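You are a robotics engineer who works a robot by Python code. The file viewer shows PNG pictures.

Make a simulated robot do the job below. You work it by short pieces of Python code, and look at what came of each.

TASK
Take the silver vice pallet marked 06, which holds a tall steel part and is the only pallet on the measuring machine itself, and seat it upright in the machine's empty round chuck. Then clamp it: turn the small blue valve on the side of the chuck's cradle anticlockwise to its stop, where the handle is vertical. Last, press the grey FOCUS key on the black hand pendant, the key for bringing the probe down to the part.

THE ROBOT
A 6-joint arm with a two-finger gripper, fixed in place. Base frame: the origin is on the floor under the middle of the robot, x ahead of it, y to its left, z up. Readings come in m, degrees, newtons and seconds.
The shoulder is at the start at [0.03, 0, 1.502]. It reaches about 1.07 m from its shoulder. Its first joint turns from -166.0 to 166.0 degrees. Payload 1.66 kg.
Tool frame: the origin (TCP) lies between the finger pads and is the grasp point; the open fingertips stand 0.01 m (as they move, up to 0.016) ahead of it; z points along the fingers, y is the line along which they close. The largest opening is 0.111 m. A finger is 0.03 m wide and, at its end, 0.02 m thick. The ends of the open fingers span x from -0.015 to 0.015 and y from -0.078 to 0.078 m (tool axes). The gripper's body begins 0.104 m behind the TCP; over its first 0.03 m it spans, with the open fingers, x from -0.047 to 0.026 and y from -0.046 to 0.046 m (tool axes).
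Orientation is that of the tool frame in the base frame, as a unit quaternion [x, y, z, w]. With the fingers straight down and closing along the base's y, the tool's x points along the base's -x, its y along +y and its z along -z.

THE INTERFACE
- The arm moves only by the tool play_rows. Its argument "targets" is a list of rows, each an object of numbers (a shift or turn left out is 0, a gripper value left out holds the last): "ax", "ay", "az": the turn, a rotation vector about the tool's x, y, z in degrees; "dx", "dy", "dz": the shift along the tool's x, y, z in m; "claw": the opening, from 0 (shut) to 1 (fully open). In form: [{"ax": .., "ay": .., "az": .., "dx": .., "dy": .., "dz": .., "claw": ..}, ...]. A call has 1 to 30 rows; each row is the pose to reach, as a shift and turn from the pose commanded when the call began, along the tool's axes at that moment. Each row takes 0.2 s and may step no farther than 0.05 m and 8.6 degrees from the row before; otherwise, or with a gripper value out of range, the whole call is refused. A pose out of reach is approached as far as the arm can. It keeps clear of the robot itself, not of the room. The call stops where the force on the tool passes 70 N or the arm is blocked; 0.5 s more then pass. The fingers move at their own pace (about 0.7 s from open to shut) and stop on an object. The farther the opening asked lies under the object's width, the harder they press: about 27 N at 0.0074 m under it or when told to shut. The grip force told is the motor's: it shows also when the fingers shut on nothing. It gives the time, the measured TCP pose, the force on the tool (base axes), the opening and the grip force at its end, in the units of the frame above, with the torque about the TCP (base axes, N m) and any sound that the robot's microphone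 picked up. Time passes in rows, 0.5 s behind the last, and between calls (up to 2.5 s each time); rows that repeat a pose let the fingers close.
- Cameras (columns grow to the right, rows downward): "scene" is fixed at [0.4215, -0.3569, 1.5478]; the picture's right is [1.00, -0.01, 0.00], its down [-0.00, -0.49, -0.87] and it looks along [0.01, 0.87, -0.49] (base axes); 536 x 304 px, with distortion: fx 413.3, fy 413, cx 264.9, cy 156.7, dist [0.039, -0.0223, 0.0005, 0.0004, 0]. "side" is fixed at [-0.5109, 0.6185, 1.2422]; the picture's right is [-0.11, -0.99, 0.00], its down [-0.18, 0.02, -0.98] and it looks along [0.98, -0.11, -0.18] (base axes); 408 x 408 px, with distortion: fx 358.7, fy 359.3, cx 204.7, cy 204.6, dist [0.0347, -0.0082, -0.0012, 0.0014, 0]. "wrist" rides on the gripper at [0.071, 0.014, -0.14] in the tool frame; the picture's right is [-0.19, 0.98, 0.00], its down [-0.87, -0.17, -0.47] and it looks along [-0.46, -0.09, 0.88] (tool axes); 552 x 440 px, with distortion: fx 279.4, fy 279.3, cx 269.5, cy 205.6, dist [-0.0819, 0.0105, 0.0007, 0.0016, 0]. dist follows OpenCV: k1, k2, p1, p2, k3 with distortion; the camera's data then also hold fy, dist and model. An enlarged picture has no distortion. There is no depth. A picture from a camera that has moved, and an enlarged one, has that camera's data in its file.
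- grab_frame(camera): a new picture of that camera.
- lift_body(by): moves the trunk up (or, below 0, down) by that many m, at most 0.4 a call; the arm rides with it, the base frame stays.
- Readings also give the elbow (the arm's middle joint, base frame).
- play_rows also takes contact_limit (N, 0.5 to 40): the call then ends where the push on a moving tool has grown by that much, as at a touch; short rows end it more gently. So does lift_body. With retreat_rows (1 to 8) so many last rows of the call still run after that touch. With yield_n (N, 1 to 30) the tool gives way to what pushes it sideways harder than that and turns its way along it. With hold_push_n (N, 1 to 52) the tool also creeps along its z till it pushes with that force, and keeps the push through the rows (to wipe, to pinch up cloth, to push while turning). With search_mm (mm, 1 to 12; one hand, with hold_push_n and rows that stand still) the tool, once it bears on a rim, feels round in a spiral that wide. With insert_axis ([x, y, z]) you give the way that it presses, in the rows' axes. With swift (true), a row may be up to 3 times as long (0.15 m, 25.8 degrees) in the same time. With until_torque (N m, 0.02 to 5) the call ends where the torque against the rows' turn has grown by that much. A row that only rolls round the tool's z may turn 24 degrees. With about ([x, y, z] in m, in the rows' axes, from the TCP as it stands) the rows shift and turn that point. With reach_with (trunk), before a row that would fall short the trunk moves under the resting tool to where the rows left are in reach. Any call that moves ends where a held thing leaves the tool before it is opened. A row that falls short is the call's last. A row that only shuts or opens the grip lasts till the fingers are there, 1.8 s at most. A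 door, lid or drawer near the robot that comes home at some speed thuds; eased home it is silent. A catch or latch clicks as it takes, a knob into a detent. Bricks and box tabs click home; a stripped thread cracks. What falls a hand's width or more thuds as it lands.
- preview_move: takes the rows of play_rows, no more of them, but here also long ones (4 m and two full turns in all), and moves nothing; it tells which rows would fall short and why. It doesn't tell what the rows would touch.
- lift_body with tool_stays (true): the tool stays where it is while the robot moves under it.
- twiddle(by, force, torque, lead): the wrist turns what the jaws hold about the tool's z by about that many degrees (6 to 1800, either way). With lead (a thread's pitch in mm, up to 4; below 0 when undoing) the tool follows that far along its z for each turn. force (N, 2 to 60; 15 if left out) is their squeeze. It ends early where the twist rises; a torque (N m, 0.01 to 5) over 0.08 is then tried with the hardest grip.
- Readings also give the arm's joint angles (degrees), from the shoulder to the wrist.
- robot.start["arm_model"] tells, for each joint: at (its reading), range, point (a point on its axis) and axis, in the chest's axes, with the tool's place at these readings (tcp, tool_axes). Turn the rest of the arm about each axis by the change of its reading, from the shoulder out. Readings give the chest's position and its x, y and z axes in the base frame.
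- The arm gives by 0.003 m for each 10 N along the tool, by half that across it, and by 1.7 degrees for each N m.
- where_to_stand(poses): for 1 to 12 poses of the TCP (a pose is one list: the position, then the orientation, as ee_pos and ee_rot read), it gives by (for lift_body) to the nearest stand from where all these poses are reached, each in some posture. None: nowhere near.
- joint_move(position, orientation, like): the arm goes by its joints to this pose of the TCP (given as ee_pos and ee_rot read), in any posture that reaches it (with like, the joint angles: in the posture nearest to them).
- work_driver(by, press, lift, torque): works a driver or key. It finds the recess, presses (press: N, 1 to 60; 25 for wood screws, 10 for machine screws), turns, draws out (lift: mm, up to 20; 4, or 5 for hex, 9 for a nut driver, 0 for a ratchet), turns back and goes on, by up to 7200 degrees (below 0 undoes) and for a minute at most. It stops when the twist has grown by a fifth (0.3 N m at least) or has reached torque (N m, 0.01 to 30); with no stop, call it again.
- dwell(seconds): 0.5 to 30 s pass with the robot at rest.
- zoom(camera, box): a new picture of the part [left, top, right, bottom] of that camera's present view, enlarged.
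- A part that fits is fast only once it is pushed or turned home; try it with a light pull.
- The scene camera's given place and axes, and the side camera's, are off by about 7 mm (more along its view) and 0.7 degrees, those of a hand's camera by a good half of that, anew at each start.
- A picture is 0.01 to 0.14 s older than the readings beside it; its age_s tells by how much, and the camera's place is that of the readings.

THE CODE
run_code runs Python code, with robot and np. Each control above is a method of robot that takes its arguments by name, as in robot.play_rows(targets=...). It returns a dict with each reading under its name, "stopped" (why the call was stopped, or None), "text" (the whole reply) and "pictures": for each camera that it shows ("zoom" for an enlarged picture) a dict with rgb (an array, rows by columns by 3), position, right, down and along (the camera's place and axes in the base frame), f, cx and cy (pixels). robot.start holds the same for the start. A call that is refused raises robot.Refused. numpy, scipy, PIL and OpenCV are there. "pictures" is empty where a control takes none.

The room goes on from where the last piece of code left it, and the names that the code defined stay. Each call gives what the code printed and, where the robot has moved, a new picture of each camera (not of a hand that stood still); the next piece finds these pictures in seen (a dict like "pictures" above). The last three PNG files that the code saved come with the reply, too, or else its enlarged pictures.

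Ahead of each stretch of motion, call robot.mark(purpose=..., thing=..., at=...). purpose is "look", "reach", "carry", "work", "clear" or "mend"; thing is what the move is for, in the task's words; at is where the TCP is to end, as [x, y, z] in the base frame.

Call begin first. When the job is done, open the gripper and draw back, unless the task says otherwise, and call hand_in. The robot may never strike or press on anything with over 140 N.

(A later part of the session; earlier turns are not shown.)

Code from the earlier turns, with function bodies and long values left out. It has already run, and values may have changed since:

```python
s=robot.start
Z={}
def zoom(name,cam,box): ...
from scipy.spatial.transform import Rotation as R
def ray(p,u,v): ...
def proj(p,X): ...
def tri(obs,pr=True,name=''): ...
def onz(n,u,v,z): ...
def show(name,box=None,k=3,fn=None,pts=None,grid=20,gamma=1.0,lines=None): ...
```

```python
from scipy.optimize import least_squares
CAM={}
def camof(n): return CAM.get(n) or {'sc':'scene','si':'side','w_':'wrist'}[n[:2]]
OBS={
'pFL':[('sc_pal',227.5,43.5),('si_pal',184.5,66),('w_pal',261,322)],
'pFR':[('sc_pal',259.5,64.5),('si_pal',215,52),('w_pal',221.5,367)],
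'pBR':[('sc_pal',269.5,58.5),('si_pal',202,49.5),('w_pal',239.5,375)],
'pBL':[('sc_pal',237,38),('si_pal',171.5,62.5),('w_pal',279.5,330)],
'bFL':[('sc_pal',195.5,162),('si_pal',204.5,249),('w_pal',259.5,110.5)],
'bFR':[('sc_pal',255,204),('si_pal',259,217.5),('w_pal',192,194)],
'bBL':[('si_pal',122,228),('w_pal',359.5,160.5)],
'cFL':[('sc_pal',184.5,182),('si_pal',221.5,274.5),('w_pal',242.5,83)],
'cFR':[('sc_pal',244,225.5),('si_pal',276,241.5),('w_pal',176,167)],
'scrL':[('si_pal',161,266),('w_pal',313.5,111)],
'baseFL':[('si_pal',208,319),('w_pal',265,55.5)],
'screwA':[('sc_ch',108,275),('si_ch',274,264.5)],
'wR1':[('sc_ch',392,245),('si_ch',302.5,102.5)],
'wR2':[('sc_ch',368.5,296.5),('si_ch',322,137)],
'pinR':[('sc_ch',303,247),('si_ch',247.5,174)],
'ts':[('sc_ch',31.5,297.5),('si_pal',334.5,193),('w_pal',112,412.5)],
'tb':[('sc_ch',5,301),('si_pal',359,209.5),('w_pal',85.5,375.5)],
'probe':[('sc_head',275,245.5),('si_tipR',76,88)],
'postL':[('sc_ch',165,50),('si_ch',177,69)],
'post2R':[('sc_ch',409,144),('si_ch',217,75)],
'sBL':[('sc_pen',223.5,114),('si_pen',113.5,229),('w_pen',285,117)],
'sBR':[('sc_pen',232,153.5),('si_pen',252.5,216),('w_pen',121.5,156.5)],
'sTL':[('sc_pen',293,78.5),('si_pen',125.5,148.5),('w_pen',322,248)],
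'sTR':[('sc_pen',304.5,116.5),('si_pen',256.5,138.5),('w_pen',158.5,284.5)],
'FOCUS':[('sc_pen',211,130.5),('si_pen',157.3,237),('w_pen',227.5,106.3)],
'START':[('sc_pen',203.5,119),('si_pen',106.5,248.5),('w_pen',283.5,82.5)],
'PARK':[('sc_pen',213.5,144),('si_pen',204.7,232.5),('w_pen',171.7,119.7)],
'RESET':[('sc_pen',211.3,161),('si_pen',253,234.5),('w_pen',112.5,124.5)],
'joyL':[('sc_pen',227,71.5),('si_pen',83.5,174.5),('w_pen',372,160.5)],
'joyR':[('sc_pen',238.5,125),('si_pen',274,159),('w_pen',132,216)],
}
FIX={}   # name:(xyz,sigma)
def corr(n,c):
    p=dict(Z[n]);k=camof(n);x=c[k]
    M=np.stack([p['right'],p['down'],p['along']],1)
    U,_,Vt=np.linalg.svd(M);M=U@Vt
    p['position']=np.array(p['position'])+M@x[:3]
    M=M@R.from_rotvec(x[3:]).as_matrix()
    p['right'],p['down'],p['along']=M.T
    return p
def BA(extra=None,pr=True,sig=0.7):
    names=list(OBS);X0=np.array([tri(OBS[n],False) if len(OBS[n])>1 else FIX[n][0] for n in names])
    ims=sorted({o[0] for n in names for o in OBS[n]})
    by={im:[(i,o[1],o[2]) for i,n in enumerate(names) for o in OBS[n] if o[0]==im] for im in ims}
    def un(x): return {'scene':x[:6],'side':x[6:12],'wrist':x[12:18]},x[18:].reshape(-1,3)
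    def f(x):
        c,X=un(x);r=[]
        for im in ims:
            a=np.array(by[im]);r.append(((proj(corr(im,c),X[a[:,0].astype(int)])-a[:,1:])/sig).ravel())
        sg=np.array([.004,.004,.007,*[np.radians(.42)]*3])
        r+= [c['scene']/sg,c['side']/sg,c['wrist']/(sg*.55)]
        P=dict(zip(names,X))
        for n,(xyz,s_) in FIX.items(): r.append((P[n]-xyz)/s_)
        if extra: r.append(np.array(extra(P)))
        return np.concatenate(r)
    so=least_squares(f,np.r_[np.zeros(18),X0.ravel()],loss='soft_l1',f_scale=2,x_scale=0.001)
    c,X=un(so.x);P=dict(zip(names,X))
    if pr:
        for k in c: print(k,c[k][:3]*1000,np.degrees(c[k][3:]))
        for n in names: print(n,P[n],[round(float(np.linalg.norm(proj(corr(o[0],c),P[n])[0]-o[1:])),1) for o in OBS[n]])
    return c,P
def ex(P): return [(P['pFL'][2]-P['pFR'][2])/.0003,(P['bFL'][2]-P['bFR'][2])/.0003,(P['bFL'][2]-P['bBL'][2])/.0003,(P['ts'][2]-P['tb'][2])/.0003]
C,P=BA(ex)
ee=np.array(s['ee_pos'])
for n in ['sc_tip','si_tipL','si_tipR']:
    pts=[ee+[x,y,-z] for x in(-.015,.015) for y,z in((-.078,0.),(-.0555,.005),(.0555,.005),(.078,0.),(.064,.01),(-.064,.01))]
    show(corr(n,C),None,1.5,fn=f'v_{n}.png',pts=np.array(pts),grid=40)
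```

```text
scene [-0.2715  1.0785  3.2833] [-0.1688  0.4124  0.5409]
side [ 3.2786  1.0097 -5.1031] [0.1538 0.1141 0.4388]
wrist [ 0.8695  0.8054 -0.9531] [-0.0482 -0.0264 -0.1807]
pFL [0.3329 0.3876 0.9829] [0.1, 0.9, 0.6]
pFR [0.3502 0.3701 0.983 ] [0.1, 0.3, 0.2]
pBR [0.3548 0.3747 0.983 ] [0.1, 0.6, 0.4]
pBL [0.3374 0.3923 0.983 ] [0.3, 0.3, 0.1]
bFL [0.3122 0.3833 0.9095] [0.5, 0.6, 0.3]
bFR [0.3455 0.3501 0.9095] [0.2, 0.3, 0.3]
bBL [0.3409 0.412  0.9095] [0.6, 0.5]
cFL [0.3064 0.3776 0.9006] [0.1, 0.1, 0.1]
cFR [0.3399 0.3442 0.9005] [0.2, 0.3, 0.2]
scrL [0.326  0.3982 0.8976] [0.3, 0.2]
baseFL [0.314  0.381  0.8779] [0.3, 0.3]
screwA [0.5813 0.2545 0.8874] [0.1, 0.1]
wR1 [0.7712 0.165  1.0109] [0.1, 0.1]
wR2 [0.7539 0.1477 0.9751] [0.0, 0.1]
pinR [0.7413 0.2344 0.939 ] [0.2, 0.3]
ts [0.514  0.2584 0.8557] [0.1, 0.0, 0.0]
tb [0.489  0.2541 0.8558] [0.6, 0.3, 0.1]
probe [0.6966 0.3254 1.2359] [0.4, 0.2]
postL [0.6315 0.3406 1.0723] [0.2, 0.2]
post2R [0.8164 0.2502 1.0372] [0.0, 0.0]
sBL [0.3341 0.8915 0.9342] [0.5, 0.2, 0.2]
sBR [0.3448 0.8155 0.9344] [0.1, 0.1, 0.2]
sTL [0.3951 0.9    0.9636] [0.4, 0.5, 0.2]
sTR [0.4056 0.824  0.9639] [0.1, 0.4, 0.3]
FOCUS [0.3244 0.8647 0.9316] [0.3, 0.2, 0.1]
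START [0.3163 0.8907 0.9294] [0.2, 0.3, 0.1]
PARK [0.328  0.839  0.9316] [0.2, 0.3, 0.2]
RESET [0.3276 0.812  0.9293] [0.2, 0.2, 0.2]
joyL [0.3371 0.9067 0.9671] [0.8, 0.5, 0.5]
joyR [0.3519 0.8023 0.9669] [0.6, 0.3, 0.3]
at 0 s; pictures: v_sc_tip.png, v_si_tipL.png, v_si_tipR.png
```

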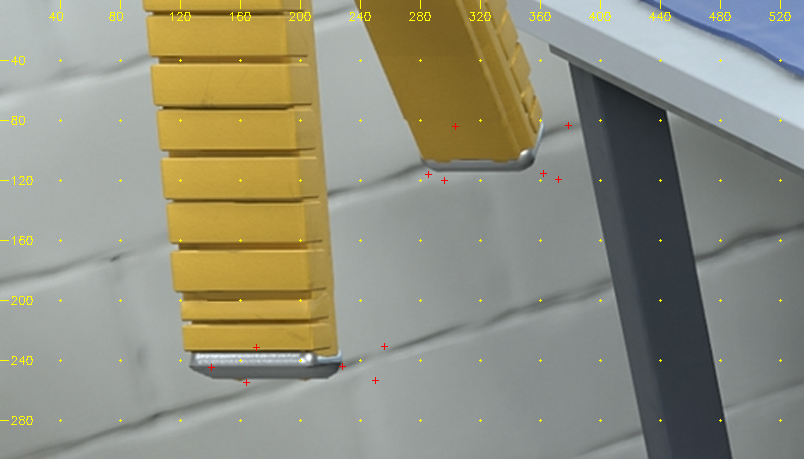

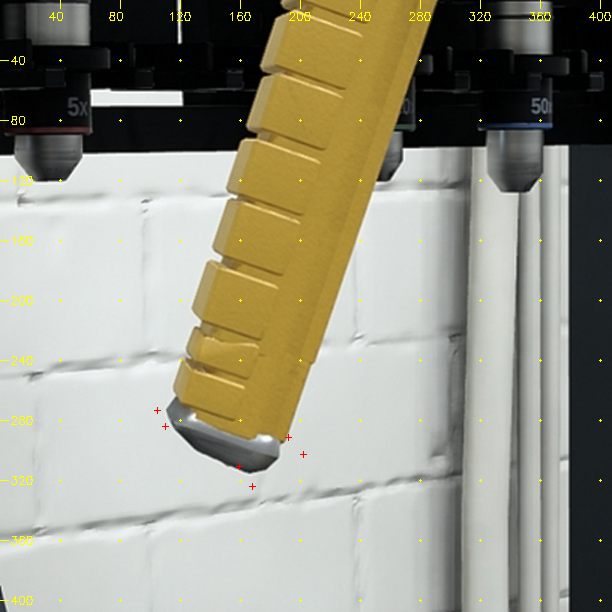

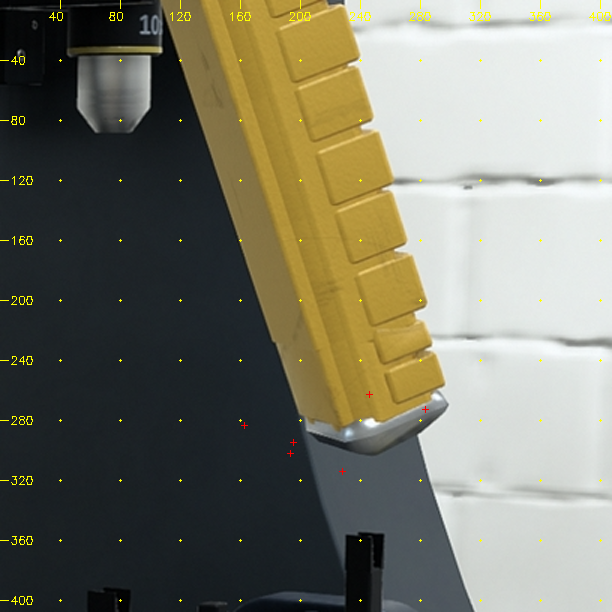

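```python
Z['sc_0']=s['pictures']['scene'];Z['si_0']=s['pictures']['side'];Z['w_0']=s['pictures']['wrist']
zoom('w_tipA','wrist',[95,165,187,239])
zoom('w_tipB','wrist',[345,125,437,199])
show('w_tipA',None,1.5,grid=40);show('w_tipB',None,1.5,grid=40)
show('si_0',None,2.5,grid=20,gamma=.6)
```

```text
w_tipA 5.63 times; it has an f, cx and cy of its own (443, 552, 3)
w_tipB 5.67 times; it has an f, cx and cy of its own (443, 552, 3)
at 0 s; pictures: v_w_tipA.png, v_w_tipB.png, v_si_0.png
```

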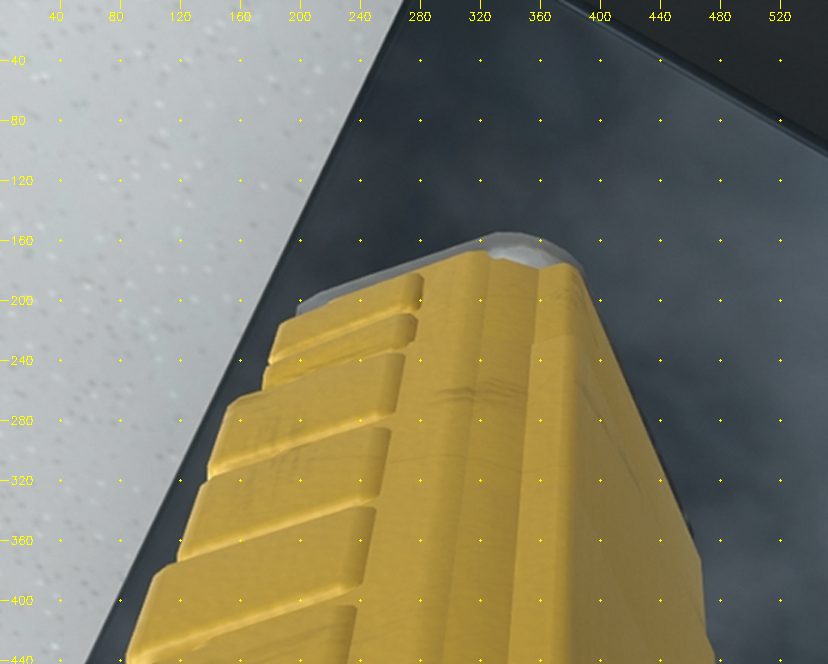

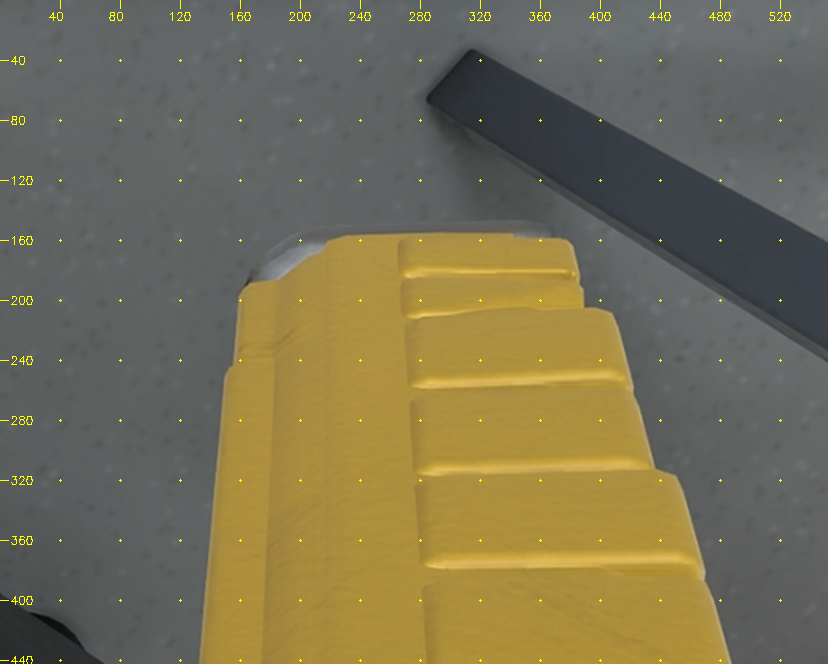

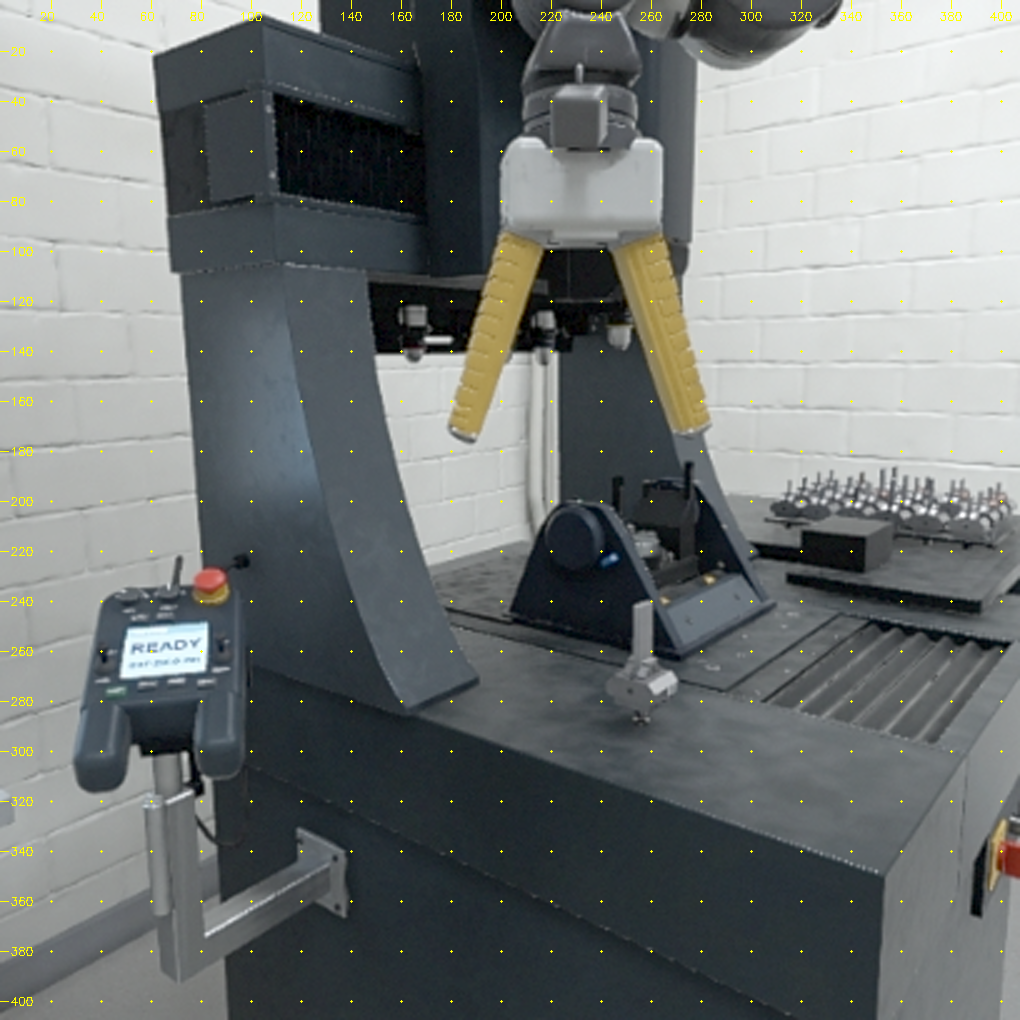

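```python
show('sc_0',None,2.5,grid=20,gamma=.6)
show('sc_head',None,2,grid=40,gamma=.5)
show('si_head',None,2.5,grid=40,gamma=.45)
```

```text
at 0 s; pictures: v_sc_0.png, v_sc_head.png, v_si_head.png
```

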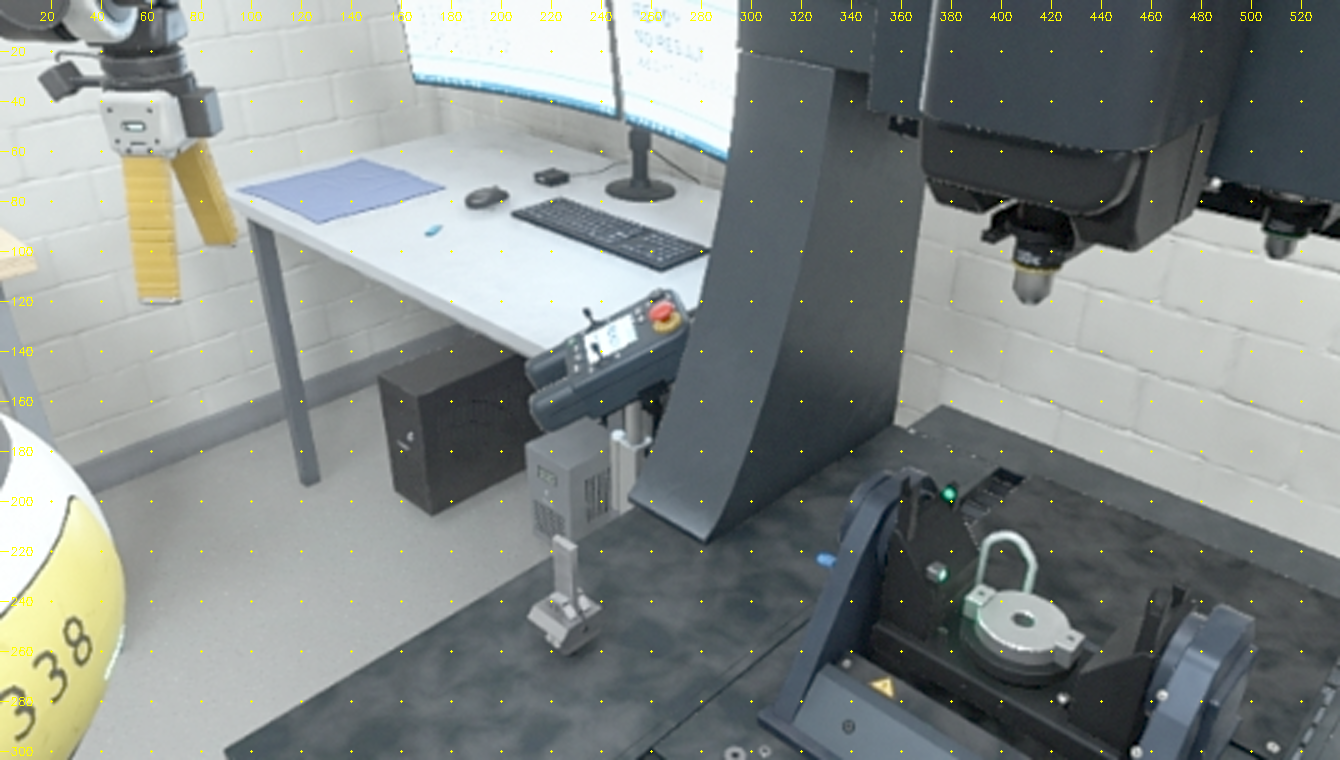

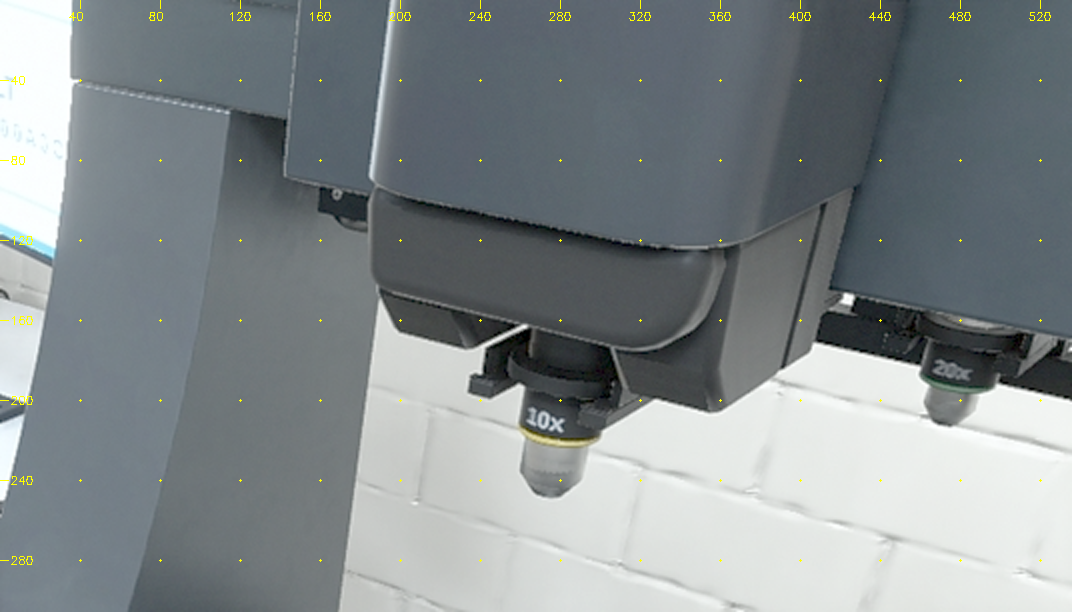

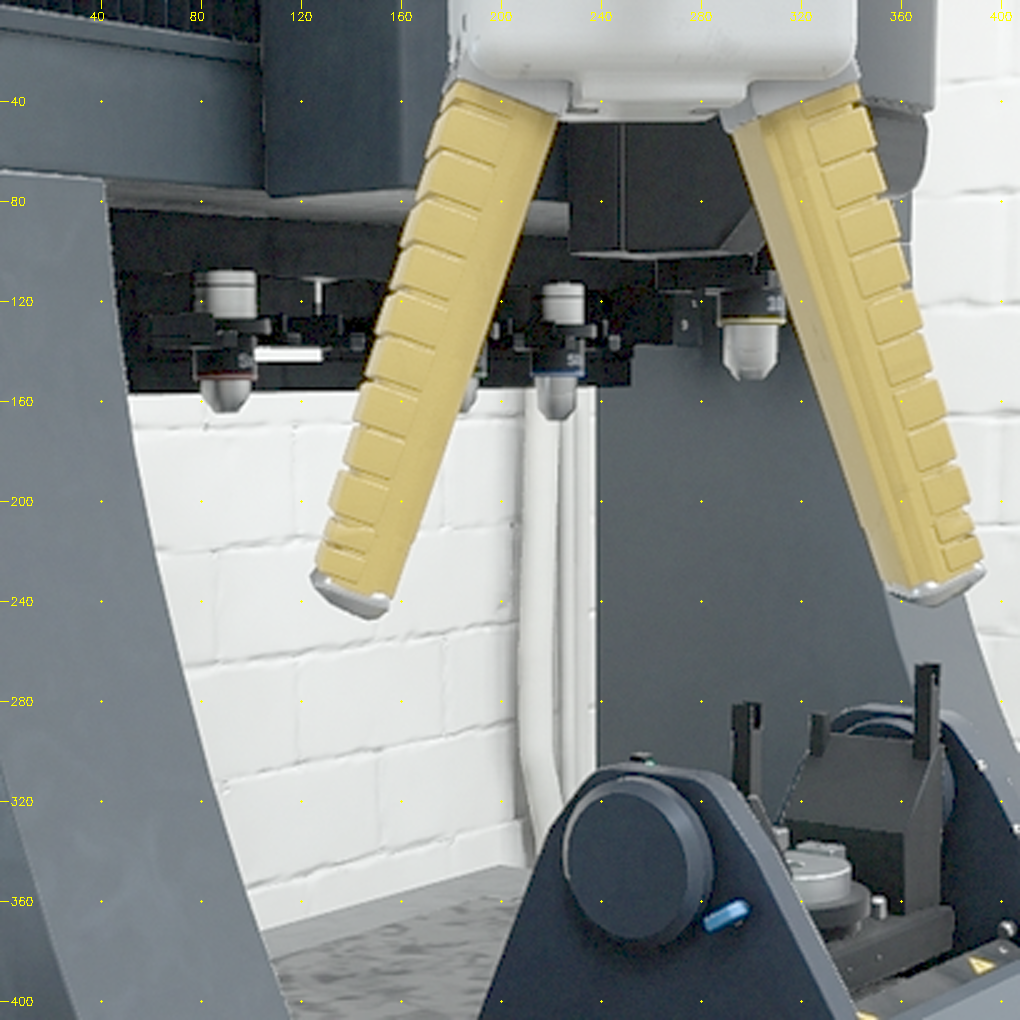

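```python
OBS['fRn']=[('si_tipR',226,286),('w_tipA',381,177)]
OBS['fRf']=[('si_tipR',201,277),('sc_tip',225,233)]
OBS['fLn']=[('si_tipL',188,294),('w_tipB',163,189),('sc_tip',281,105)]
OBS['hole']=[('sc_ch2',265,141.5),('si_val',236,157)]
def ex(P):
    r=[(P['pFL'][2]-P['pFR'][2])/.0003,(P['bFL'][2]-P['bFR'][2])/.0003,(P['bFL'][2]-P['bBL'][2])/.0003,(P['ts'][2]-P['tb'][2])/.0003]
    a,b,c=P['fRn']-ee,P['fRf']-ee,P['fLn']-ee
    r+=[(a[0]+b[0])/.001,(a[1]+c[1])/.001,(a[0]-c[0])/.0005,(a[1]-b[1])/.0005,(a[2]-b[2])/.0005,(a[2]-c[2])/.0005]
    return r
hole_obs=OBS.pop('hole')
C,P=BA(ex,pr=False)
for k in C: print(k,C[k][:3]*1000,np.degrees(C[k][3:]))
for n in ['fRn','fRf','fLn']: print(n,P[n]-ee,[round(float(np.linalg.norm(proj(corr(o[0],C),P[n])[0]-o[1:])),1) for o in OBS[n]])
Mm=R.from_euler('z',45,degrees=True).as_matrix()
A_,B_,U_=Mm.T
m=lambda X:np.array(X)@Mm
w=lambda a,b,z:Mm@np.array([a,b,z])
def ctri(obs,name=''):
    A=np.zeros((3,3));b=np.zeros(3);rs=[]
    for n,u,v in obs:
        o,d=ray(corr(n,C),u,v);M=np.eye(3)-np.outer(d,d);A+=M;b+=M@o;rs.append((o,d))
    X=np.linalg.solve(A,b)
    print(name,m(X),np.round([np.linalg.norm(np.cross(X-o,d))*1000 for o,d in rs],1));return X
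def onp(n,u,v,ax,val):
    o,d=ray(corr(n,C),u,v);o=m(o);d=m(d);return o+d*(val-o[ax])/d[ax]
for n in P: print(n,m(P[n]))
ctri([('sc_0',282,217),('si_0',191,274)],'col inner foot')
ctri([('sc_0',252,201),('si_0',162,285)],'col outer foot')
ctri([('sc_head',115,56),('si_head',41,72)],'col inner top')
H=ctri(hole_obs,'hole')
ctri([('sc_val',185,150),('si_val',173,204)],'valve')
print('table corner',onp('si_0',353,350,2,.853),onp('sc_0',89,300,2,.853))
bc=m(ctri([('sc_0',282,217),('si_0',191,274)]))[1]
for uv in [(191,272),(178,245),(166,210),(155,170),(149,135)]: print('col edge',onp('si_0',*uv,1,bc))
pb=m(P['probe'])[1]
print('head front',onp('si_head',370,50,1,pb-.07),onp('si_head',355,78,1,pb-.07),onp('si_head',290,100,1,pb+.08))
print('head sc',onp('sc_head',357,205,1,pb-.08),onp('sc_head',350,124,1,pb-.08))
for uv in [(179.5,88.5),(359,179),(182,112),(210,87),(326,189),(353,157),(150,96),(180,70),(361,204),(388,175)]: print('lug',onp('sc_ch2',*uv,2,H[2]+.003))
for uv in [(239.5,138),(291,146),(258,124.5),(272,158.5),(258,127.5)]: print('hole',onp('sc_ch2',*uv,2,H[2]),np.linalg.norm(onp('sc_ch2',*uv,2,H[2])-m(H)))
pc=m(np.mean([P[k] for k in ['pFL','pFR','pBR','pBL']],0));print(pc)
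for uv in [(169.5,336),(207.5,336),(188.5,344)]:
    o,d=ray(corr('si_pal',C),*uv);o=m(o);d=m(d);t=((pc-o)[:2]@d[:2])/(d[:2]@d[:2]);print('spigot',o+t*d,np.linalg.norm((o+t*d-pc)[:2]))
```

```text
scene [1.0387 0.6146 2.9162] [-0.2246  0.6409  0.4789]
side [ 1.6504  1.0928 -3.6295] [0.0946 0.0247 0.3984]
wrist [3.6527 2.7307 1.93  ] [-0.1001  0.0131 -0.1421]
fRn [-0.0125 -0.0615 -0.004 ] [0.9, 0.2]
fRf [ 0.0123 -0.0621 -0.004 ] [0.3, 0.1]
fLn [-0.0127  0.0613 -0.0038] [0.3, 0.1, 0.0]
pFL [0.5143 0.0367 0.9807]
pFR [0.5141 0.012  0.9808]
pBR [0.5207 0.012  0.9808]
pBL [0.5208 0.0368 0.9808]
bFL [0.4967 0.0481 0.907 ]
bFR [0.4967 0.0011 0.907 ]
bBL [0.5374 0.0481 0.907 ]
cFL [0.4885 0.0482 0.898 ]
cFR [0.4885 0.0008 0.898 ]
scrL [0.517  0.0488 0.895 ]
baseFL [0.4963 0.0451 0.8753]
screwA [ 0.5964 -0.2339  0.8846]
wR1 [ 0.6681 -0.4322  1.0084]
wR2 [ 0.6435 -0.4322  0.9724]
pinR [ 0.6961 -0.3618  0.9362]
ts [ 0.5513 -0.1835  0.853 ]
tb [ 0.5305 -0.1689  0.8531]
probe [ 0.7286 -0.2647  1.2344]
postL [ 0.6932 -0.2081  1.0703]
post2R [ 0.7609 -0.4039  1.0348]
sBL [0.8744 0.3929 0.9308]
sBR [0.8277 0.3312 0.9312]
sTL [0.9238 0.3556 0.9604]
sTR [0.8769 0.2941 0.9608]
FOCUS [0.8484 0.3806 0.9282]
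START [0.8611 0.4049 0.926 ]
PARK [0.8326 0.3599 0.9283]
RESET [0.813  0.341  0.9261]
joyL [0.8873 0.4016 0.9639]
joyR [0.8233 0.3168 0.9639]
fRn [0.3274 0.3137 1.1895]
fRf [0.3445 0.2957 1.1895]
fLn [0.414  0.4007 1.1897]
col inner foot [0.7282 0.0423 0.8505] [2. 2.]
col outer foot [0.7291 0.1576 0.8514] [2.3 2.3]
col inner top [0.898  0.0384 1.3289] [0.1 0.1]
hole [ 0.7239 -0.3095  0.9625] [1.6 1.6]
valve [ 0.6685 -0.1521  0.9706] [0.1 0.1]
table corner [0.2381 0.153  0.853 ] [0.2367 0.1479 0.853 ]
 [0.7282 0.0423 0.8505] [2. 2.]
col edge [0.7265 0.0423 0.8553]
col edge [0.7762 0.0423 0.9284]
col edge [0.8223 0.0423 1.0293]
col edge [0.8641 0.0423 1.1474]
col edge [0.8849 0.0423 1.2509]
head front [ 0.666  -0.3347  1.366 ] [ 0.6872 -0.3347  1.3311] [ 0.6949 -0.1847  1.2974]
head sc [ 0.6708 -0.3447  1.3118] [ 0.6211 -0.3447  1.3834]
lug [ 0.7284 -0.2688  0.9655]
lug [ 0.7282 -0.347   0.9655]
lug [ 0.7158 -0.2769  0.9655]
lug [ 0.7381 -0.2775  0.9655]
lug [ 0.7139 -0.3402  0.9655]
lug [ 0.7386 -0.3396  0.9655]
lug [ 0.7157 -0.2623  0.9655]
lug [ 0.7393 -0.263   0.9655]
lug [ 0.7154 -0.3538  0.9655]
lug [ 0.7383 -0.3543  0.9655]
hole [ 0.7211 -0.3002  0.9625] 0.009656350912892043
hole [ 0.7311 -0.3176  0.9625] 0.01083589559172989
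hole [ 0.7339 -0.3018  0.9625] 0.012623212672493025
hole [ 0.7189 -0.3155  0.9625] 0.007784539275132857
hole [ 0.7322 -0.3026  0.9625] 0.010757988251508263
[0.5175 0.0244 0.9808]
spigot [0.5243 0.0283 0.8545] 0.007871884932222555
spigot [0.5101 0.0202 0.8554] 0.008511005906859388
spigot [0.5171 0.0242 0.8512] 0.0004022403934556619
at 0 s; pictures: none, as the robot has not moved
```

```python
from scipy.spatial.transform import Slerp
cmd={'p':np.array(s['ee_pos']),'R':R.from_quat(s['ee_rot']),'c':1.0}
def row(p,Rr,c=None,base=None):
    b=base or cmd
    d=b['R'].inv().apply(np.array(p)-b['p']);rv=(b['R'].inv()*Rr).as_rotvec(degrees=True)
    r=dict(dx=d[0],dy=d[1],dz=d[2],ax=rv[0],ay=rv[1],az=rv[2])
    if c is not None: r['claw']=float(np.clip(c,0,1))
    return {k:float(v) for k,v in r.items()}
def RZ(z,y):
    z=np.array(z,float);z/=np.linalg.norm(z);y=np.array(y,float);y-=z*(y@z);y/=np.linalg.norm(y)
    return R.from_matrix(np.stack([np.cross(y,z),y,z],1))
def Rg(th): t=np.radians(th);return RZ(np.cos(t)*A_-np.sin(t)*U_,B_)
G=w(.5175,.0245,.903);S=w(.726,-.308,.9635+.903-.8753)
for th in (30,35,40,45,50):
    Rr=Rg(th);zt=Rr.as_matrix()[:,2]
    ps=[G+[0,0,.1],G-.06*zt,G,G+[0,0,.13],w(.56,-.15,1.04),w(.62,-.308,1.04),S+[0,0,.04],S]
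    print(th,robot.preview_move(targets=[row(p,Rr) for p in ps])['text'])
    print('   ',robot.where_to_stand(poses=[list(map(float,[*p,*Rr.as_quat()])) for p in ps])['text'])
ctri([('sc_val',461,183),('si_val',230,132)],'led')
ctri([('sc_ch2',376,248),('si_val',340,120)],'right block corner')
ctri([('sc_ch',386,160),('si_val',361,0)],'right post')
```

```text
30 would fall short: row 1, 2, 3, 4, 5, 6, 7, 8 (row 1: joint 3 at its end (1 is at the shoulder); short by 0.324 m and 59.0 degrees; the last pose is in reach with the trunk moved by -0.1 m; with reach_with the robot looks for a place from which the rows are in reach)
    by: None
35 would fall short: row 1, 2, 3, 4, 5, 6, 7, 8 (row 1: joint 3 at its end (1 is at the shoulder); short by 0.323 m and 56.0 degrees; the last pose is in reach with the trunk moved by -0.1 m; with reach_with the robot looks for a place from which the rows are in reach)
    by: None
40 would fall short: row 1, 2, 3, 4, 5, 6, 7, 8 (row 1: joint 3 at its end (1 is at the shoulder); short by 0.32 m and 52.0 degrees; the last pose is in reach with the trunk moved by -0.1 m; with reach_with the robot looks for a place from which the rows are in reach)
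    by: None
45 would fall short: row 1, 2, 3, 4, 5, 6, 7, 8 (row 1: joint 3 at its end (1 is at the shoulder); short by 0.317 m and 50.0 degrees; the last pose is in reach with the trunk moved by -0.1 m; with reach_with the robot looks for a place from which the rows are in reach)
    by: None
50 would fall short: row 1, 2, 3, 4, 5, 6, 7, 8 (row 1: joint 3 at its end (1 is at the shoulder); short by 0.314 m and 47.0 degrees; the last pose is in reach with the trunk moved by -0.05 m; with reach_with the robot looks for a place from which the rows are in reach)
    by: None
led [ 0.6928 -0.2485  0.9925] [2.3 2.3]
right block corner [ 0.6852 -0.3717  0.9775] [1.3 1.3]
right post [ 0.6952 -0.4055  1.0527] [5.3 5.3]
at 0 s; pictures: scene, wrist, side
```

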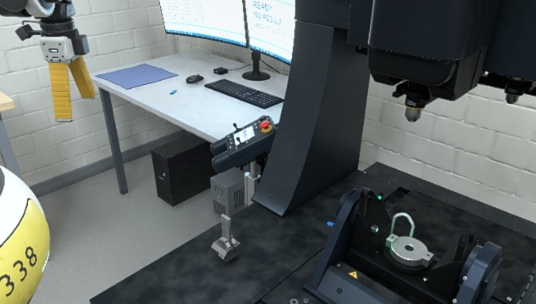

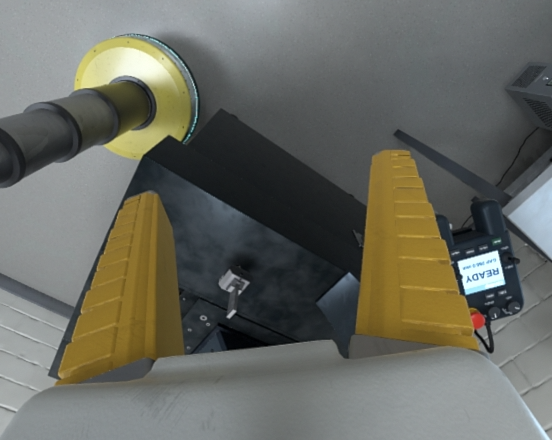

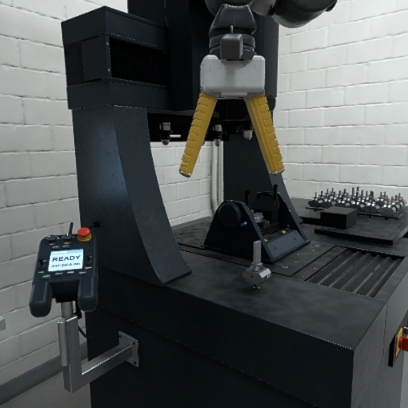

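```python
L1=np.hypot(.2734,.2558);L2=np.hypot(.142,.3151);L3=.1;L4=.2499
def ik(p,Rr,zs,flip=False):
    M=Rr.as_matrix();wc=np.array(p)-L4*M[:,2]-[.03,0,zs]
    yaw=np.arctan2(wc[1],wc[0]);r=np.hypot(*wc[:2])-L3;h=wc[2];D=np.hypot(r,h)
    if D>L1+L2: return np.full(6,np.nan)
    ph=np.arctan2(r,h);q2=ph-np.arccos((L1**2+D*D-L2**2)/(2*L1*D));q3=ph+np.arccos((L2**2+D*D-L1**2)/(2*L2*D))
    N=R.from_euler('z',-yaw).as_matrix()@M   # radial, tangential, up
    R0=np.array([[0,0,1],[0,1,0],[-1,0,0.]])
    e=R.from_matrix(N@R0.T).as_euler('XYX',degrees=True)
    if flip: e=np.array([(e[0]+360)%360-180,-e[1],(e[2]+360)%360-180])
    return np.array([-np.degrees(yaw),np.degrees(q2),np.degrees(q3),*e])
print(ik(cmd['p'],cmd['R'],1.5033))
def wts(ps): return robot.where_to_stand(poses=[list(map(float,[*p,*Rr.as_quat()])) for p,Rr in ps])['text']
for th in (35,40,45,50,55,60):
    Rr=Rg(th);zt=Rr.as_matrix()[:,2]
    for nm,p in [('pre',G-.05*zt),('G',G),('up',G+[0,0,.1]),('S',S)]:
        print(th,nm,wts([(p,Rr)]),np.round(ik(p,Rr,1.1033),1))
```

```text
[-90.9237  46.9581 155.8813  -0.1146  90.0018  90.9237]
35 pre by: None [-55.3  33.1 188.2 -14.4  36.3  17.6]
35 G by: None [-53.9  40.3 187.8 -12.5  36.   15.3]
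35 up by: -0.4 [-53.9  11.5 159.6 -12.5  36.   15.3]
35 S by: -0.1 [-15.2  40.3 137.3  35.4  44.7 -45. ]
40 pre by: None [-54.7  25.5 178.5 -11.4  41.   14.9]
40 G by: None [-53.5  35.2 181.3 -10.   40.7  13.1]
40 up by: -0.4 [-53.5   8.5 153.7 -10.   40.7  13.1]
40 S by: -0.1 [-15.8  39.7 133.9  30.2  48.  -41. ]
45 pre by: None [-54.1  19.9 169.9  -9.   45.7  12.8]
45 G by: None [-53.1  31.1 175.1  -8.1  45.6  11.4]
45 up by: -0.4 [-53.1   6.7 148.7  -8.1  45.6  11.4]
45 S by: -0.1 [-16.5  39.5 130.5  25.5  51.6 -37.5]
50 pre by: -0.4 [-53.6  16.2 162.8  -7.1  50.5  11.1]
50 G by: None [-52.8  27.9 169.4  -6.5  50.4  10.1]
50 up by: -0.4 [-52.8   5.8 144.5  -6.5  50.4  10.1]
50 S by: -0.1 [-17.2  39.8 127.1  21.4  55.3 -34.5]
55 pre by: -0.4 [-53.   14.1 156.8  -5.6  55.4   9.8]
55 G by: -0.4 [-52.4  25.8 164.4  -5.1  55.3   9. ]
55 up by: -0.3 [-52.4   5.8 140.9  -5.1  55.3   9. ]
55 S by: -0.2 [-17.9  40.5 123.8  17.7  59.3 -31.9]
60 pre by: -0.4 [-52.5  13.4 151.9  -4.3  60.3   8.7]
60 G by: -0.4 [-52.   24.5 159.9  -4.   60.2   8.1]
60 up by: -0.3 [-52.    6.4 137.8  -4.   60.2   8.1]
60 S by: -0.2 [-18.7  41.7 120.5  14.4  63.4 -29.7]
at 0 s; pictures: scene, wrist, side
```

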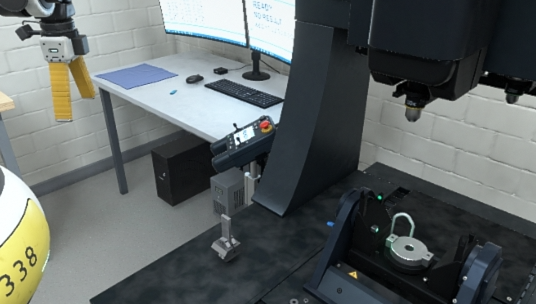

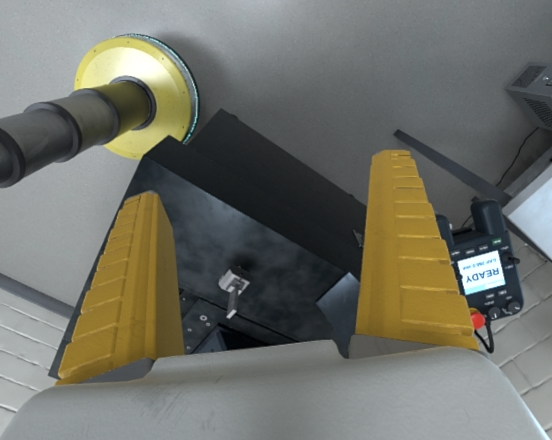

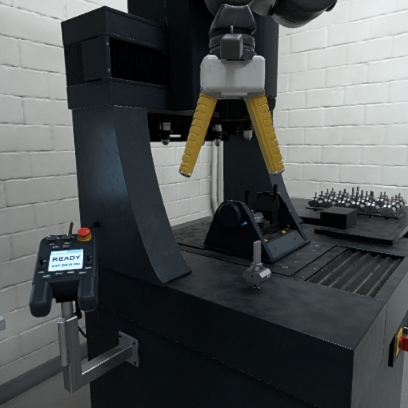

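```python
zoom('si_sw','side',[330,300,408,378])
zoom('sc_body','scene',[0,150,120,304])
zoom('w_front','wrist',[40,20,290,260])
for uv in [(389,365),(398,328),(402,334),(407,343)]: print(onp('si_0',*uv,0,.237))
for uv in [(0,166),(20,182),(35,200),(46,222),(50,245),(47,270),(38,290),(28,303)]:
    o,d=ray(corr('sc_0',C),*uv);t=-(o[:2]@d[:2])/(d[:2]@d[:2]);X=o+t*d;print(uv,X,np.hypot(*X[:2]))
```

```text
si_sw 5.29 times; it has an f, cx and cy of its own (408, 408, 3)
sc_body 2.00 times; it has an f, cx and cy of its own (306, 536, 3)
w_front 1.68 times; it has an f, cx and cy of its own (443, 552, 3)
[ 0.237  -0.2086  0.6288]
[ 0.237  -0.2985  0.6976]
[ 0.237  -0.3787  0.6423]
[ 0.237  -0.4988  0.5545]
(0, 166) [0.1147 0.081  1.293 ] 0.14042847148769408
(20, 182) [0.1283 0.0857 1.2671] 0.15430494220769286
(35, 200) [0.1374 0.0884 1.2379] 0.16337743993413556
(46, 222) [0.1414 0.0895 1.2017] 0.16739504501856334
(50, 245) [0.1375 0.0885 1.1632] 0.16353072775499106
(47, 270) [0.1248 0.0846 1.1213] 0.15072649344919106
(38, 290) [0.1072 0.0781 1.0898] 0.13259993310644486
(28, 303) [0.0916 0.0712 1.0719] 0.11605651868667004
at 0 s; pictures: 058_zoom.png, 059_zoom.png, 060_zoom.png
```

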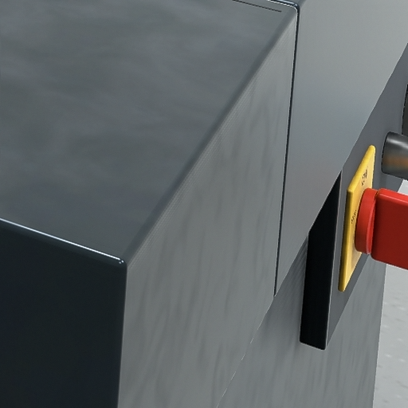

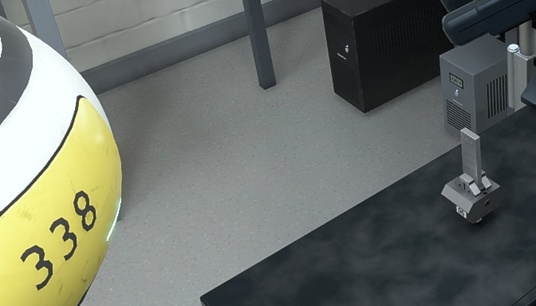

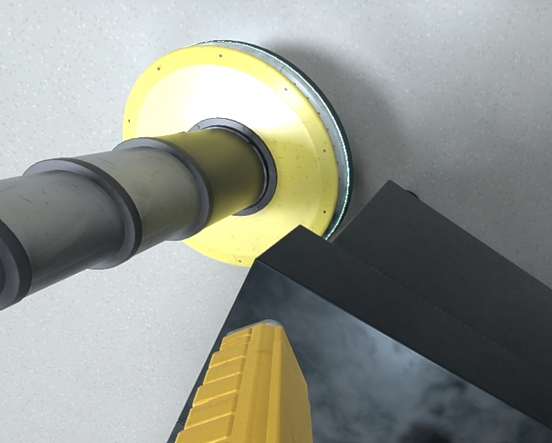

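```python
def bez(ctrl,t):
    c=np.array(ctrl,float)
    while len(c)>1: c=c[:-1]*(1-t)+c[1:]*t
    return c[0]
def ease(n):
    t=np.arange(1,n+1)/n;return 0.35*t+0.65*(t*t*(3-2*t))
def path(ctrl,R1,n,c1=None,rspan=(0,1),cspan=(0,1)):
    ctrl=[cmd['p']]+list(ctrl);ts=np.linspace(0,1,400);pts=np.array([bez(ctrl,t) for t in ts])
    L=np.r_[0,np.cumsum(np.linalg.norm(np.diff(pts,axis=0),axis=1))]+ts*1e-9;L/=L[-1]
    sl=Slerp([0,1],R.concatenate([cmd['R'],R1]));out=[]
    for u in ease(n):
        f=lambda sp:float(np.clip((u-sp[0])/(sp[1]-sp[0]),0,1))
        out.append((bez(ctrl,np.interp(u,L,ts)),sl(f(rspan)),None if c1 is None else cmd['c']+(c1-cmd['c'])*f(cspan)))
    return out
def rep(r):
    print('stopped:',r['stopped'],'| m',m(r['ee_pos']),'| F(m)',m(r['ft_force']),'| M(m)',m(r['moment']),'| w',r['gripper_width'],r['grip_force'],'| q',r['joint angles'],r['chest position'])
    extra=[l for l in r['text'].split('\n') if l.split(':')[0] not in ('t','ee_pos','ee_rot','ft_force','moment','gripper_width','grip_force','joint angles','elbow','trunk travel left (down, up)','chest position','chest axes')]
    if extra: print(extra)
def play(ps,**kw):
    global last
    r=robot.play_rows(targets=[row(*p) for p in ps],**kw);last=r;rep(r)
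    if r['stopped'] or any(k in kw for k in('hold_push_n','yield_n')): cmd['p']=np.array(r['ee_pos']);cmd['R']=R.from_quat(r['ee_rot'])
    else:
        cmd['p']=np.array(ps[-1][0]);cmd['R']=ps[-1][1]
        print('  err mm',m(np.array(r['ee_pos'])-cmd['p'])*1000,'deg',m((R.from_quat(r['ee_rot'])*cmd['R'].inv()).as_rotvec(degrees=True)))
    for p in ps:
        if len(p)>2 and p[2] is not None: cmd['c']=p[2]
    return r
def prev(ps): 
    t=robot.preview_move(targets=[row(*p) for p in ps])['text'];print(t);return t
TH=56;RG=Rg(TH);zt=RG.as_matrix()[:,2];G=w(.5175,.0245,.9035)
robot.mark(purpose='reach',thing='vice pallet 06',at=G.tolist())
r=robot.lift_body(by=-0.4,tool_stays=True);rep(r);print(r['ee_pos'],r['ee_rot'])
ps=path([G-.17*zt+.05*B_+.03*A_,G-.15*zt,G-.065*zt],RG,15,0.75,rspan=(0,.85),cspan=(.2,.8))
for p in ps: print(m(p[0]),np.round(ik(p[0],p[1],r['chest position'][2]),1))
t=prev(ps)
if 'short' not in t.split('(')[0] or 'no row' in t: play(ps)
```

```text
stopped: None | m [0.3799 0.3482 1.1935] | F(m) [ 0.2121 -0.0707  0.2   ] | M(m) [-0.0141  0.     -0.02  ] | w 0.1107 0.0 | q [-90.9, 46.9, 0.0, 155.7, 0.0, 90.0, 90.9] [0.0005, 0.0005, 1.5033]
['out of reach, approached as far as the arm can: row 1']
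[0.0224, 0.5148, 1.1935] [0.0, 1.0, 0.0, 0.001]
[0.3828 0.3367 1.1872] [-90.3  47.4 157.7  -1.3  89.5  88.7]
[0.3872 0.3195 1.1779] [-89.5  48.1 160.5  -3.   88.6  85.5]
[0.3928 0.2976 1.166 ] [-88.2  49.3 164.3  -5.1  87.4  81.3]
[0.3992 0.2719 1.1521] [-86.6  51.1 168.9  -7.4  85.6  76.2]
[0.406  0.2431 1.1366] [-84.6  53.7 174.3  -9.6  83.3  70.5]
[0.4131 0.2121 1.1199] [-82.1  57.1 180.5 -11.7  80.4  64. ]
[0.4201 0.1798 1.1023] [-79.   61.5 187.1 -13.3  76.9  56.9]
[0.4269 0.1471 1.0842] [-75.2  66.7 193.8 -14.2  72.9  49.1]
[0.4333 0.1152 1.0658] [-70.9  72.5 200.  -14.2  68.5  40.6]
[0.4395 0.0853 1.047 ] [-66.   78.4 205.3 -13.   64.   31.5]
[0.4461 0.059  1.0274] [-61.   84.1 209.  -10.6  59.8  22. ]
[0.4539 0.039  1.0066] [-56.6  88.7 210.5  -7.7  56.8  13.9]
[0.4639 0.0284 0.9858] [-54.3  91.2 209.   -6.2  56.5  11.2]
[0.4738 0.025  0.9688] [-53.4  93.  207.1  -5.6  56.4  10.1]
[0.4812 0.0245 0.9574] [-53.1  94.2 205.7  -5.4  56.4   9.8]
would fall short: row 4, 5, 6, 7, 8, 9, 10, 11, 12, 13, 14, 15 (row 4: joint 3 at its end (1 is at the shoulder); short by 0.011 m and 2.0 degrees; the last pose is in reach with the trunk moved by -0.35 m; with reach_with the robot looks for a place from which the rows are in reach)
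at 1 s; pictures: scene, wrist, side
```

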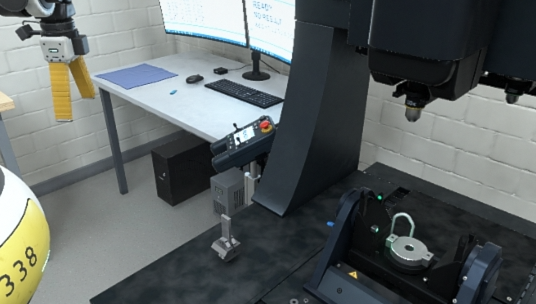

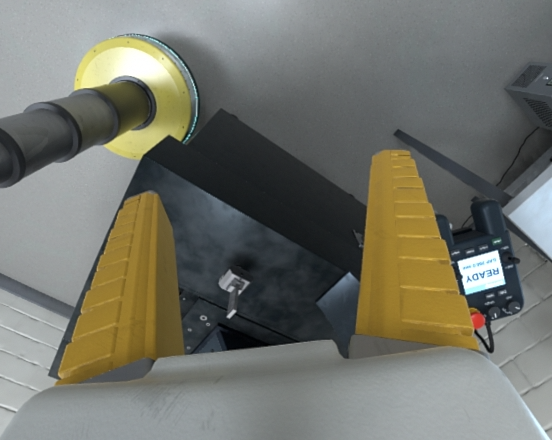

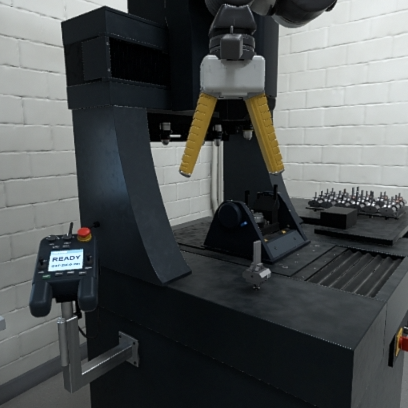

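```python
print(r['text'])
for dz in (.02,.1,.2,.3,.4):
    print(dz,np.round(ik(cmd['p']+[0,0,dz],cmd['R'],1.5033),1));prev([(cmd['p']+[0,0,dz],cmd['R'])])
for p in ps[::2]: print(np.round(ik(p[0],p[1],1.1033),1))
prev([(p[0]+[0,0,.4],p[1]) for p in ps]+[(G+[0,0,.4],RG)])
```

```text
t: 0.7
ee_pos: [0.0224, 0.5148, 1.1935]
ee_rot: [0.0, 1.0, 0.0, 0.001]
ft_force: [0.2, 0.1, 0.2]
moment: [-0.01, -0.01, -0.02]
gripper_width: 0.1107
grip_force: 0.0
joint angles: [-90.9, 46.9, 0.0, 155.7, 0.0, 90.0, 90.9]
elbow: [0.025, 0.2709, 1.7596]
out of reach, approached as far as the arm can: row 1
trunk travel left (down, up): [-0.499, 0.091]
chest position: [0.0005, 0.0005, 1.5033]
chest axes: [[1.0, 0.0, 0.0], [0.0, 1.0, 0.0], [0.0, 0.0, 1.0]]
0.02 [-90.9  44.  153.4  -0.1  90.   90.9]
would fall short: row 1 (row 1: the arm would meet the robot's body; short by 0.019 m and 0.0 degrees; the last pose is in reach with the trunk moved by 0.05 m; with reach_with the robot looks for a place from which the rows are in reach)
0.1 [-90.9  33.  142.4  -0.1  90.   90.9]
would fall short: row 1 (row 1: the arm would meet the robot's body; short by 0.099 m and 0.0 degrees; no clear posture reaches the last pose from here; it does with the tool turned by [-21.0, 21.0, 0.0] degrees about the base axes; with reach_with the robot looks for a place from which the rows are in reach)
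0.2 [-90.9  21.7 126.9  -0.1  90.   90.9]
would fall short: row 1 (row 1: the arm would meet the robot's body; short by 0.199 m and 0.0 degrees; no clear posture reaches the last pose from here; it does with the tool turned by [0.0, 30.0, 0.0] degrees about the base axes; with reach_with the robot looks for a place from which the rows are in reach)
0.3 [-90.9  14.2 110.8  -0.1  90.   90.9]
would fall short: row 1 (row 1: the arm would meet the robot's body; short by 0.299 m and 0.0 degrees; no clear posture reaches the last pose from here; it does with the tool turned by [0.0, 30.0, 0.0] degrees about the base axes; with reach_with the robot looks for a place from which the rows are in reach)
0.4 [-90.9  10.8  94.6  -0.1  90.   90.9]
would fall short: row 1 (row 1: the arm would meet the robot's body; short by 0.399 m and 0.0 degrees; no clear posture reaches the last pose from here; it does with the tool turned by [0.0, 30.0, 0.0] degrees about the base axes; with reach_with the robot looks for a place from which the rows are in reach)
[-90.3   9.6  95.9  -1.3  89.5  88.7]
[-88.2   5.7 100.2  -5.1  87.4  81.3]
[-84.6   0.6 106.2  -9.6  83.3  70.5]
[-79.   -4.7 113.4 -13.3  76.9  56.9]
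[-70.9  -8.4 121.9 -14.2  68.5  40.6]
[-61.   -7.5 132.8 -10.6  59.8  22. ]
[-54.3   1.6 145.4  -6.2  56.5  11.2]
[-53.1  10.1 152.8  -5.4  56.4   9.8]
would fall short: row 1, 2, 3, 4, 5, 6, 7, 8, 9, 10, 11, 12, 13, 14, 15, 16 (row 1: the arm would meet the robot's body; short by 0.393 m and 2.0 degrees; another posture of the arm reaches the last pose; with reach_with the robot looks for a place from which the rows are in reach)
at 1 s; pictures: scene, wrist, side
```

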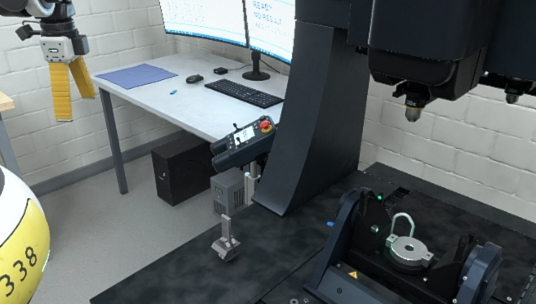

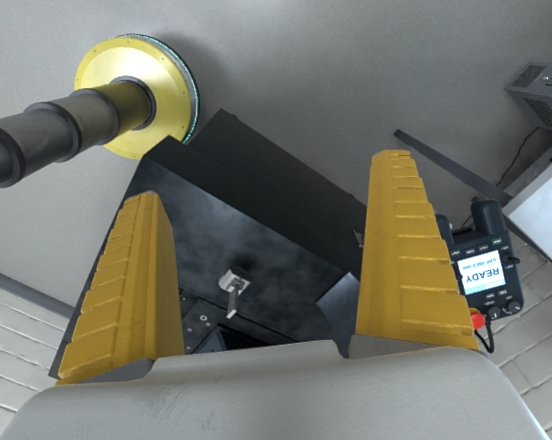

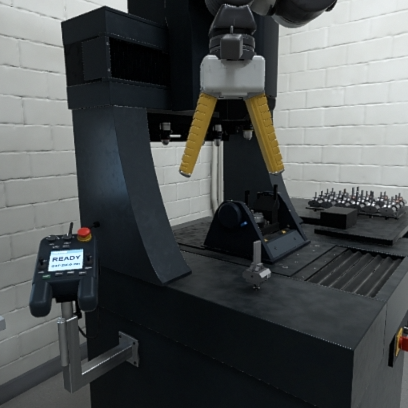

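```python
sl=Slerp([0,1],R.concatenate([cmd['R'],RG]))
save=dict(cmd)
for I,f in [(w(.45,.28,1.18),.35),(w(.47,.27,1.185),.45),(w(.49,.25,1.19),.5)]:
    RI=sl(f)
    p1=path([I],RI,7,.9)
    cmd.update(p=I,R=RI,c=.9)
    p2=path([G-.16*zt+.07*B_+.04*A_,G-.14*zt,G-.065*zt],RG,12,0.75,rspan=(0,.85),cspan=(0,.8))
    cmd.update(save)
    print(np.round(ik(I,RI,1.5033),1),np.round(ik(I,RI,1.1033),1))
    prev(p1+[(I+[0,0,d],RI) for d in(.1,.2,.3,.4)]+[(p[0]+[0,0,.4],p[1]) for p in p2]+[(G+[0,0,.4],RG),(G+[0,0,.52],RG),(w(.53,-.15,1.43),RG),(w(.6,-.308,1.43),RG),(w(.726,-.308,1.43),RG),(w(.726,-.308,1.39),RG)])
```

```text
[-84.8  48.5 161.2 -10.   83.   70.1] [-84.8   7.6  98.3 -10.   83.   70.1]
would fall short: row 8, 9, 10, 11, 12, 13, 14, 15, 16, 17, 18, 19, 20, 21, 22, 23, 24, 25, 26, 27, 28 (row 8: the arm would meet the robot's body; short by 0.075 m and 0.0 degrees; another posture of the arm reaches the last pose; with reach_with the robot looks for a place from which the rows are in reach)
[-83.6  48.2 161.2 -12.4  80.3  64.9] [-83.6   7.4  98.2 -12.4  80.3  64.9]
would fall short: row 8, 9, 10, 11, 12, 13, 14, 15, 16, 17, 18, 19, 20, 21, 22, 23, 24, 25, 26, 27 (row 8: the arm would meet the robot's body; short by 0.071 m and 0.0 degrees; another posture of the arm reaches the last pose; with reach_with the robot looks for a place from which the rows are in reach)
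[-80.9  47.6 161.2 -13.   78.3  60.2] [-80.9   7.   97.7 -13.   78.3  60.2]
would fall short: row 8, 9, 10, 11, 12, 13, 14, 15, 16 (row 8: the arm would meet the robot's body; short by 0.048 m and 0.0 degrees; another posture of the arm reaches the last pose; with reach_with the robot looks for a place from which the rows are in reach)
at 1 s; pictures: scene, wrist, side
```

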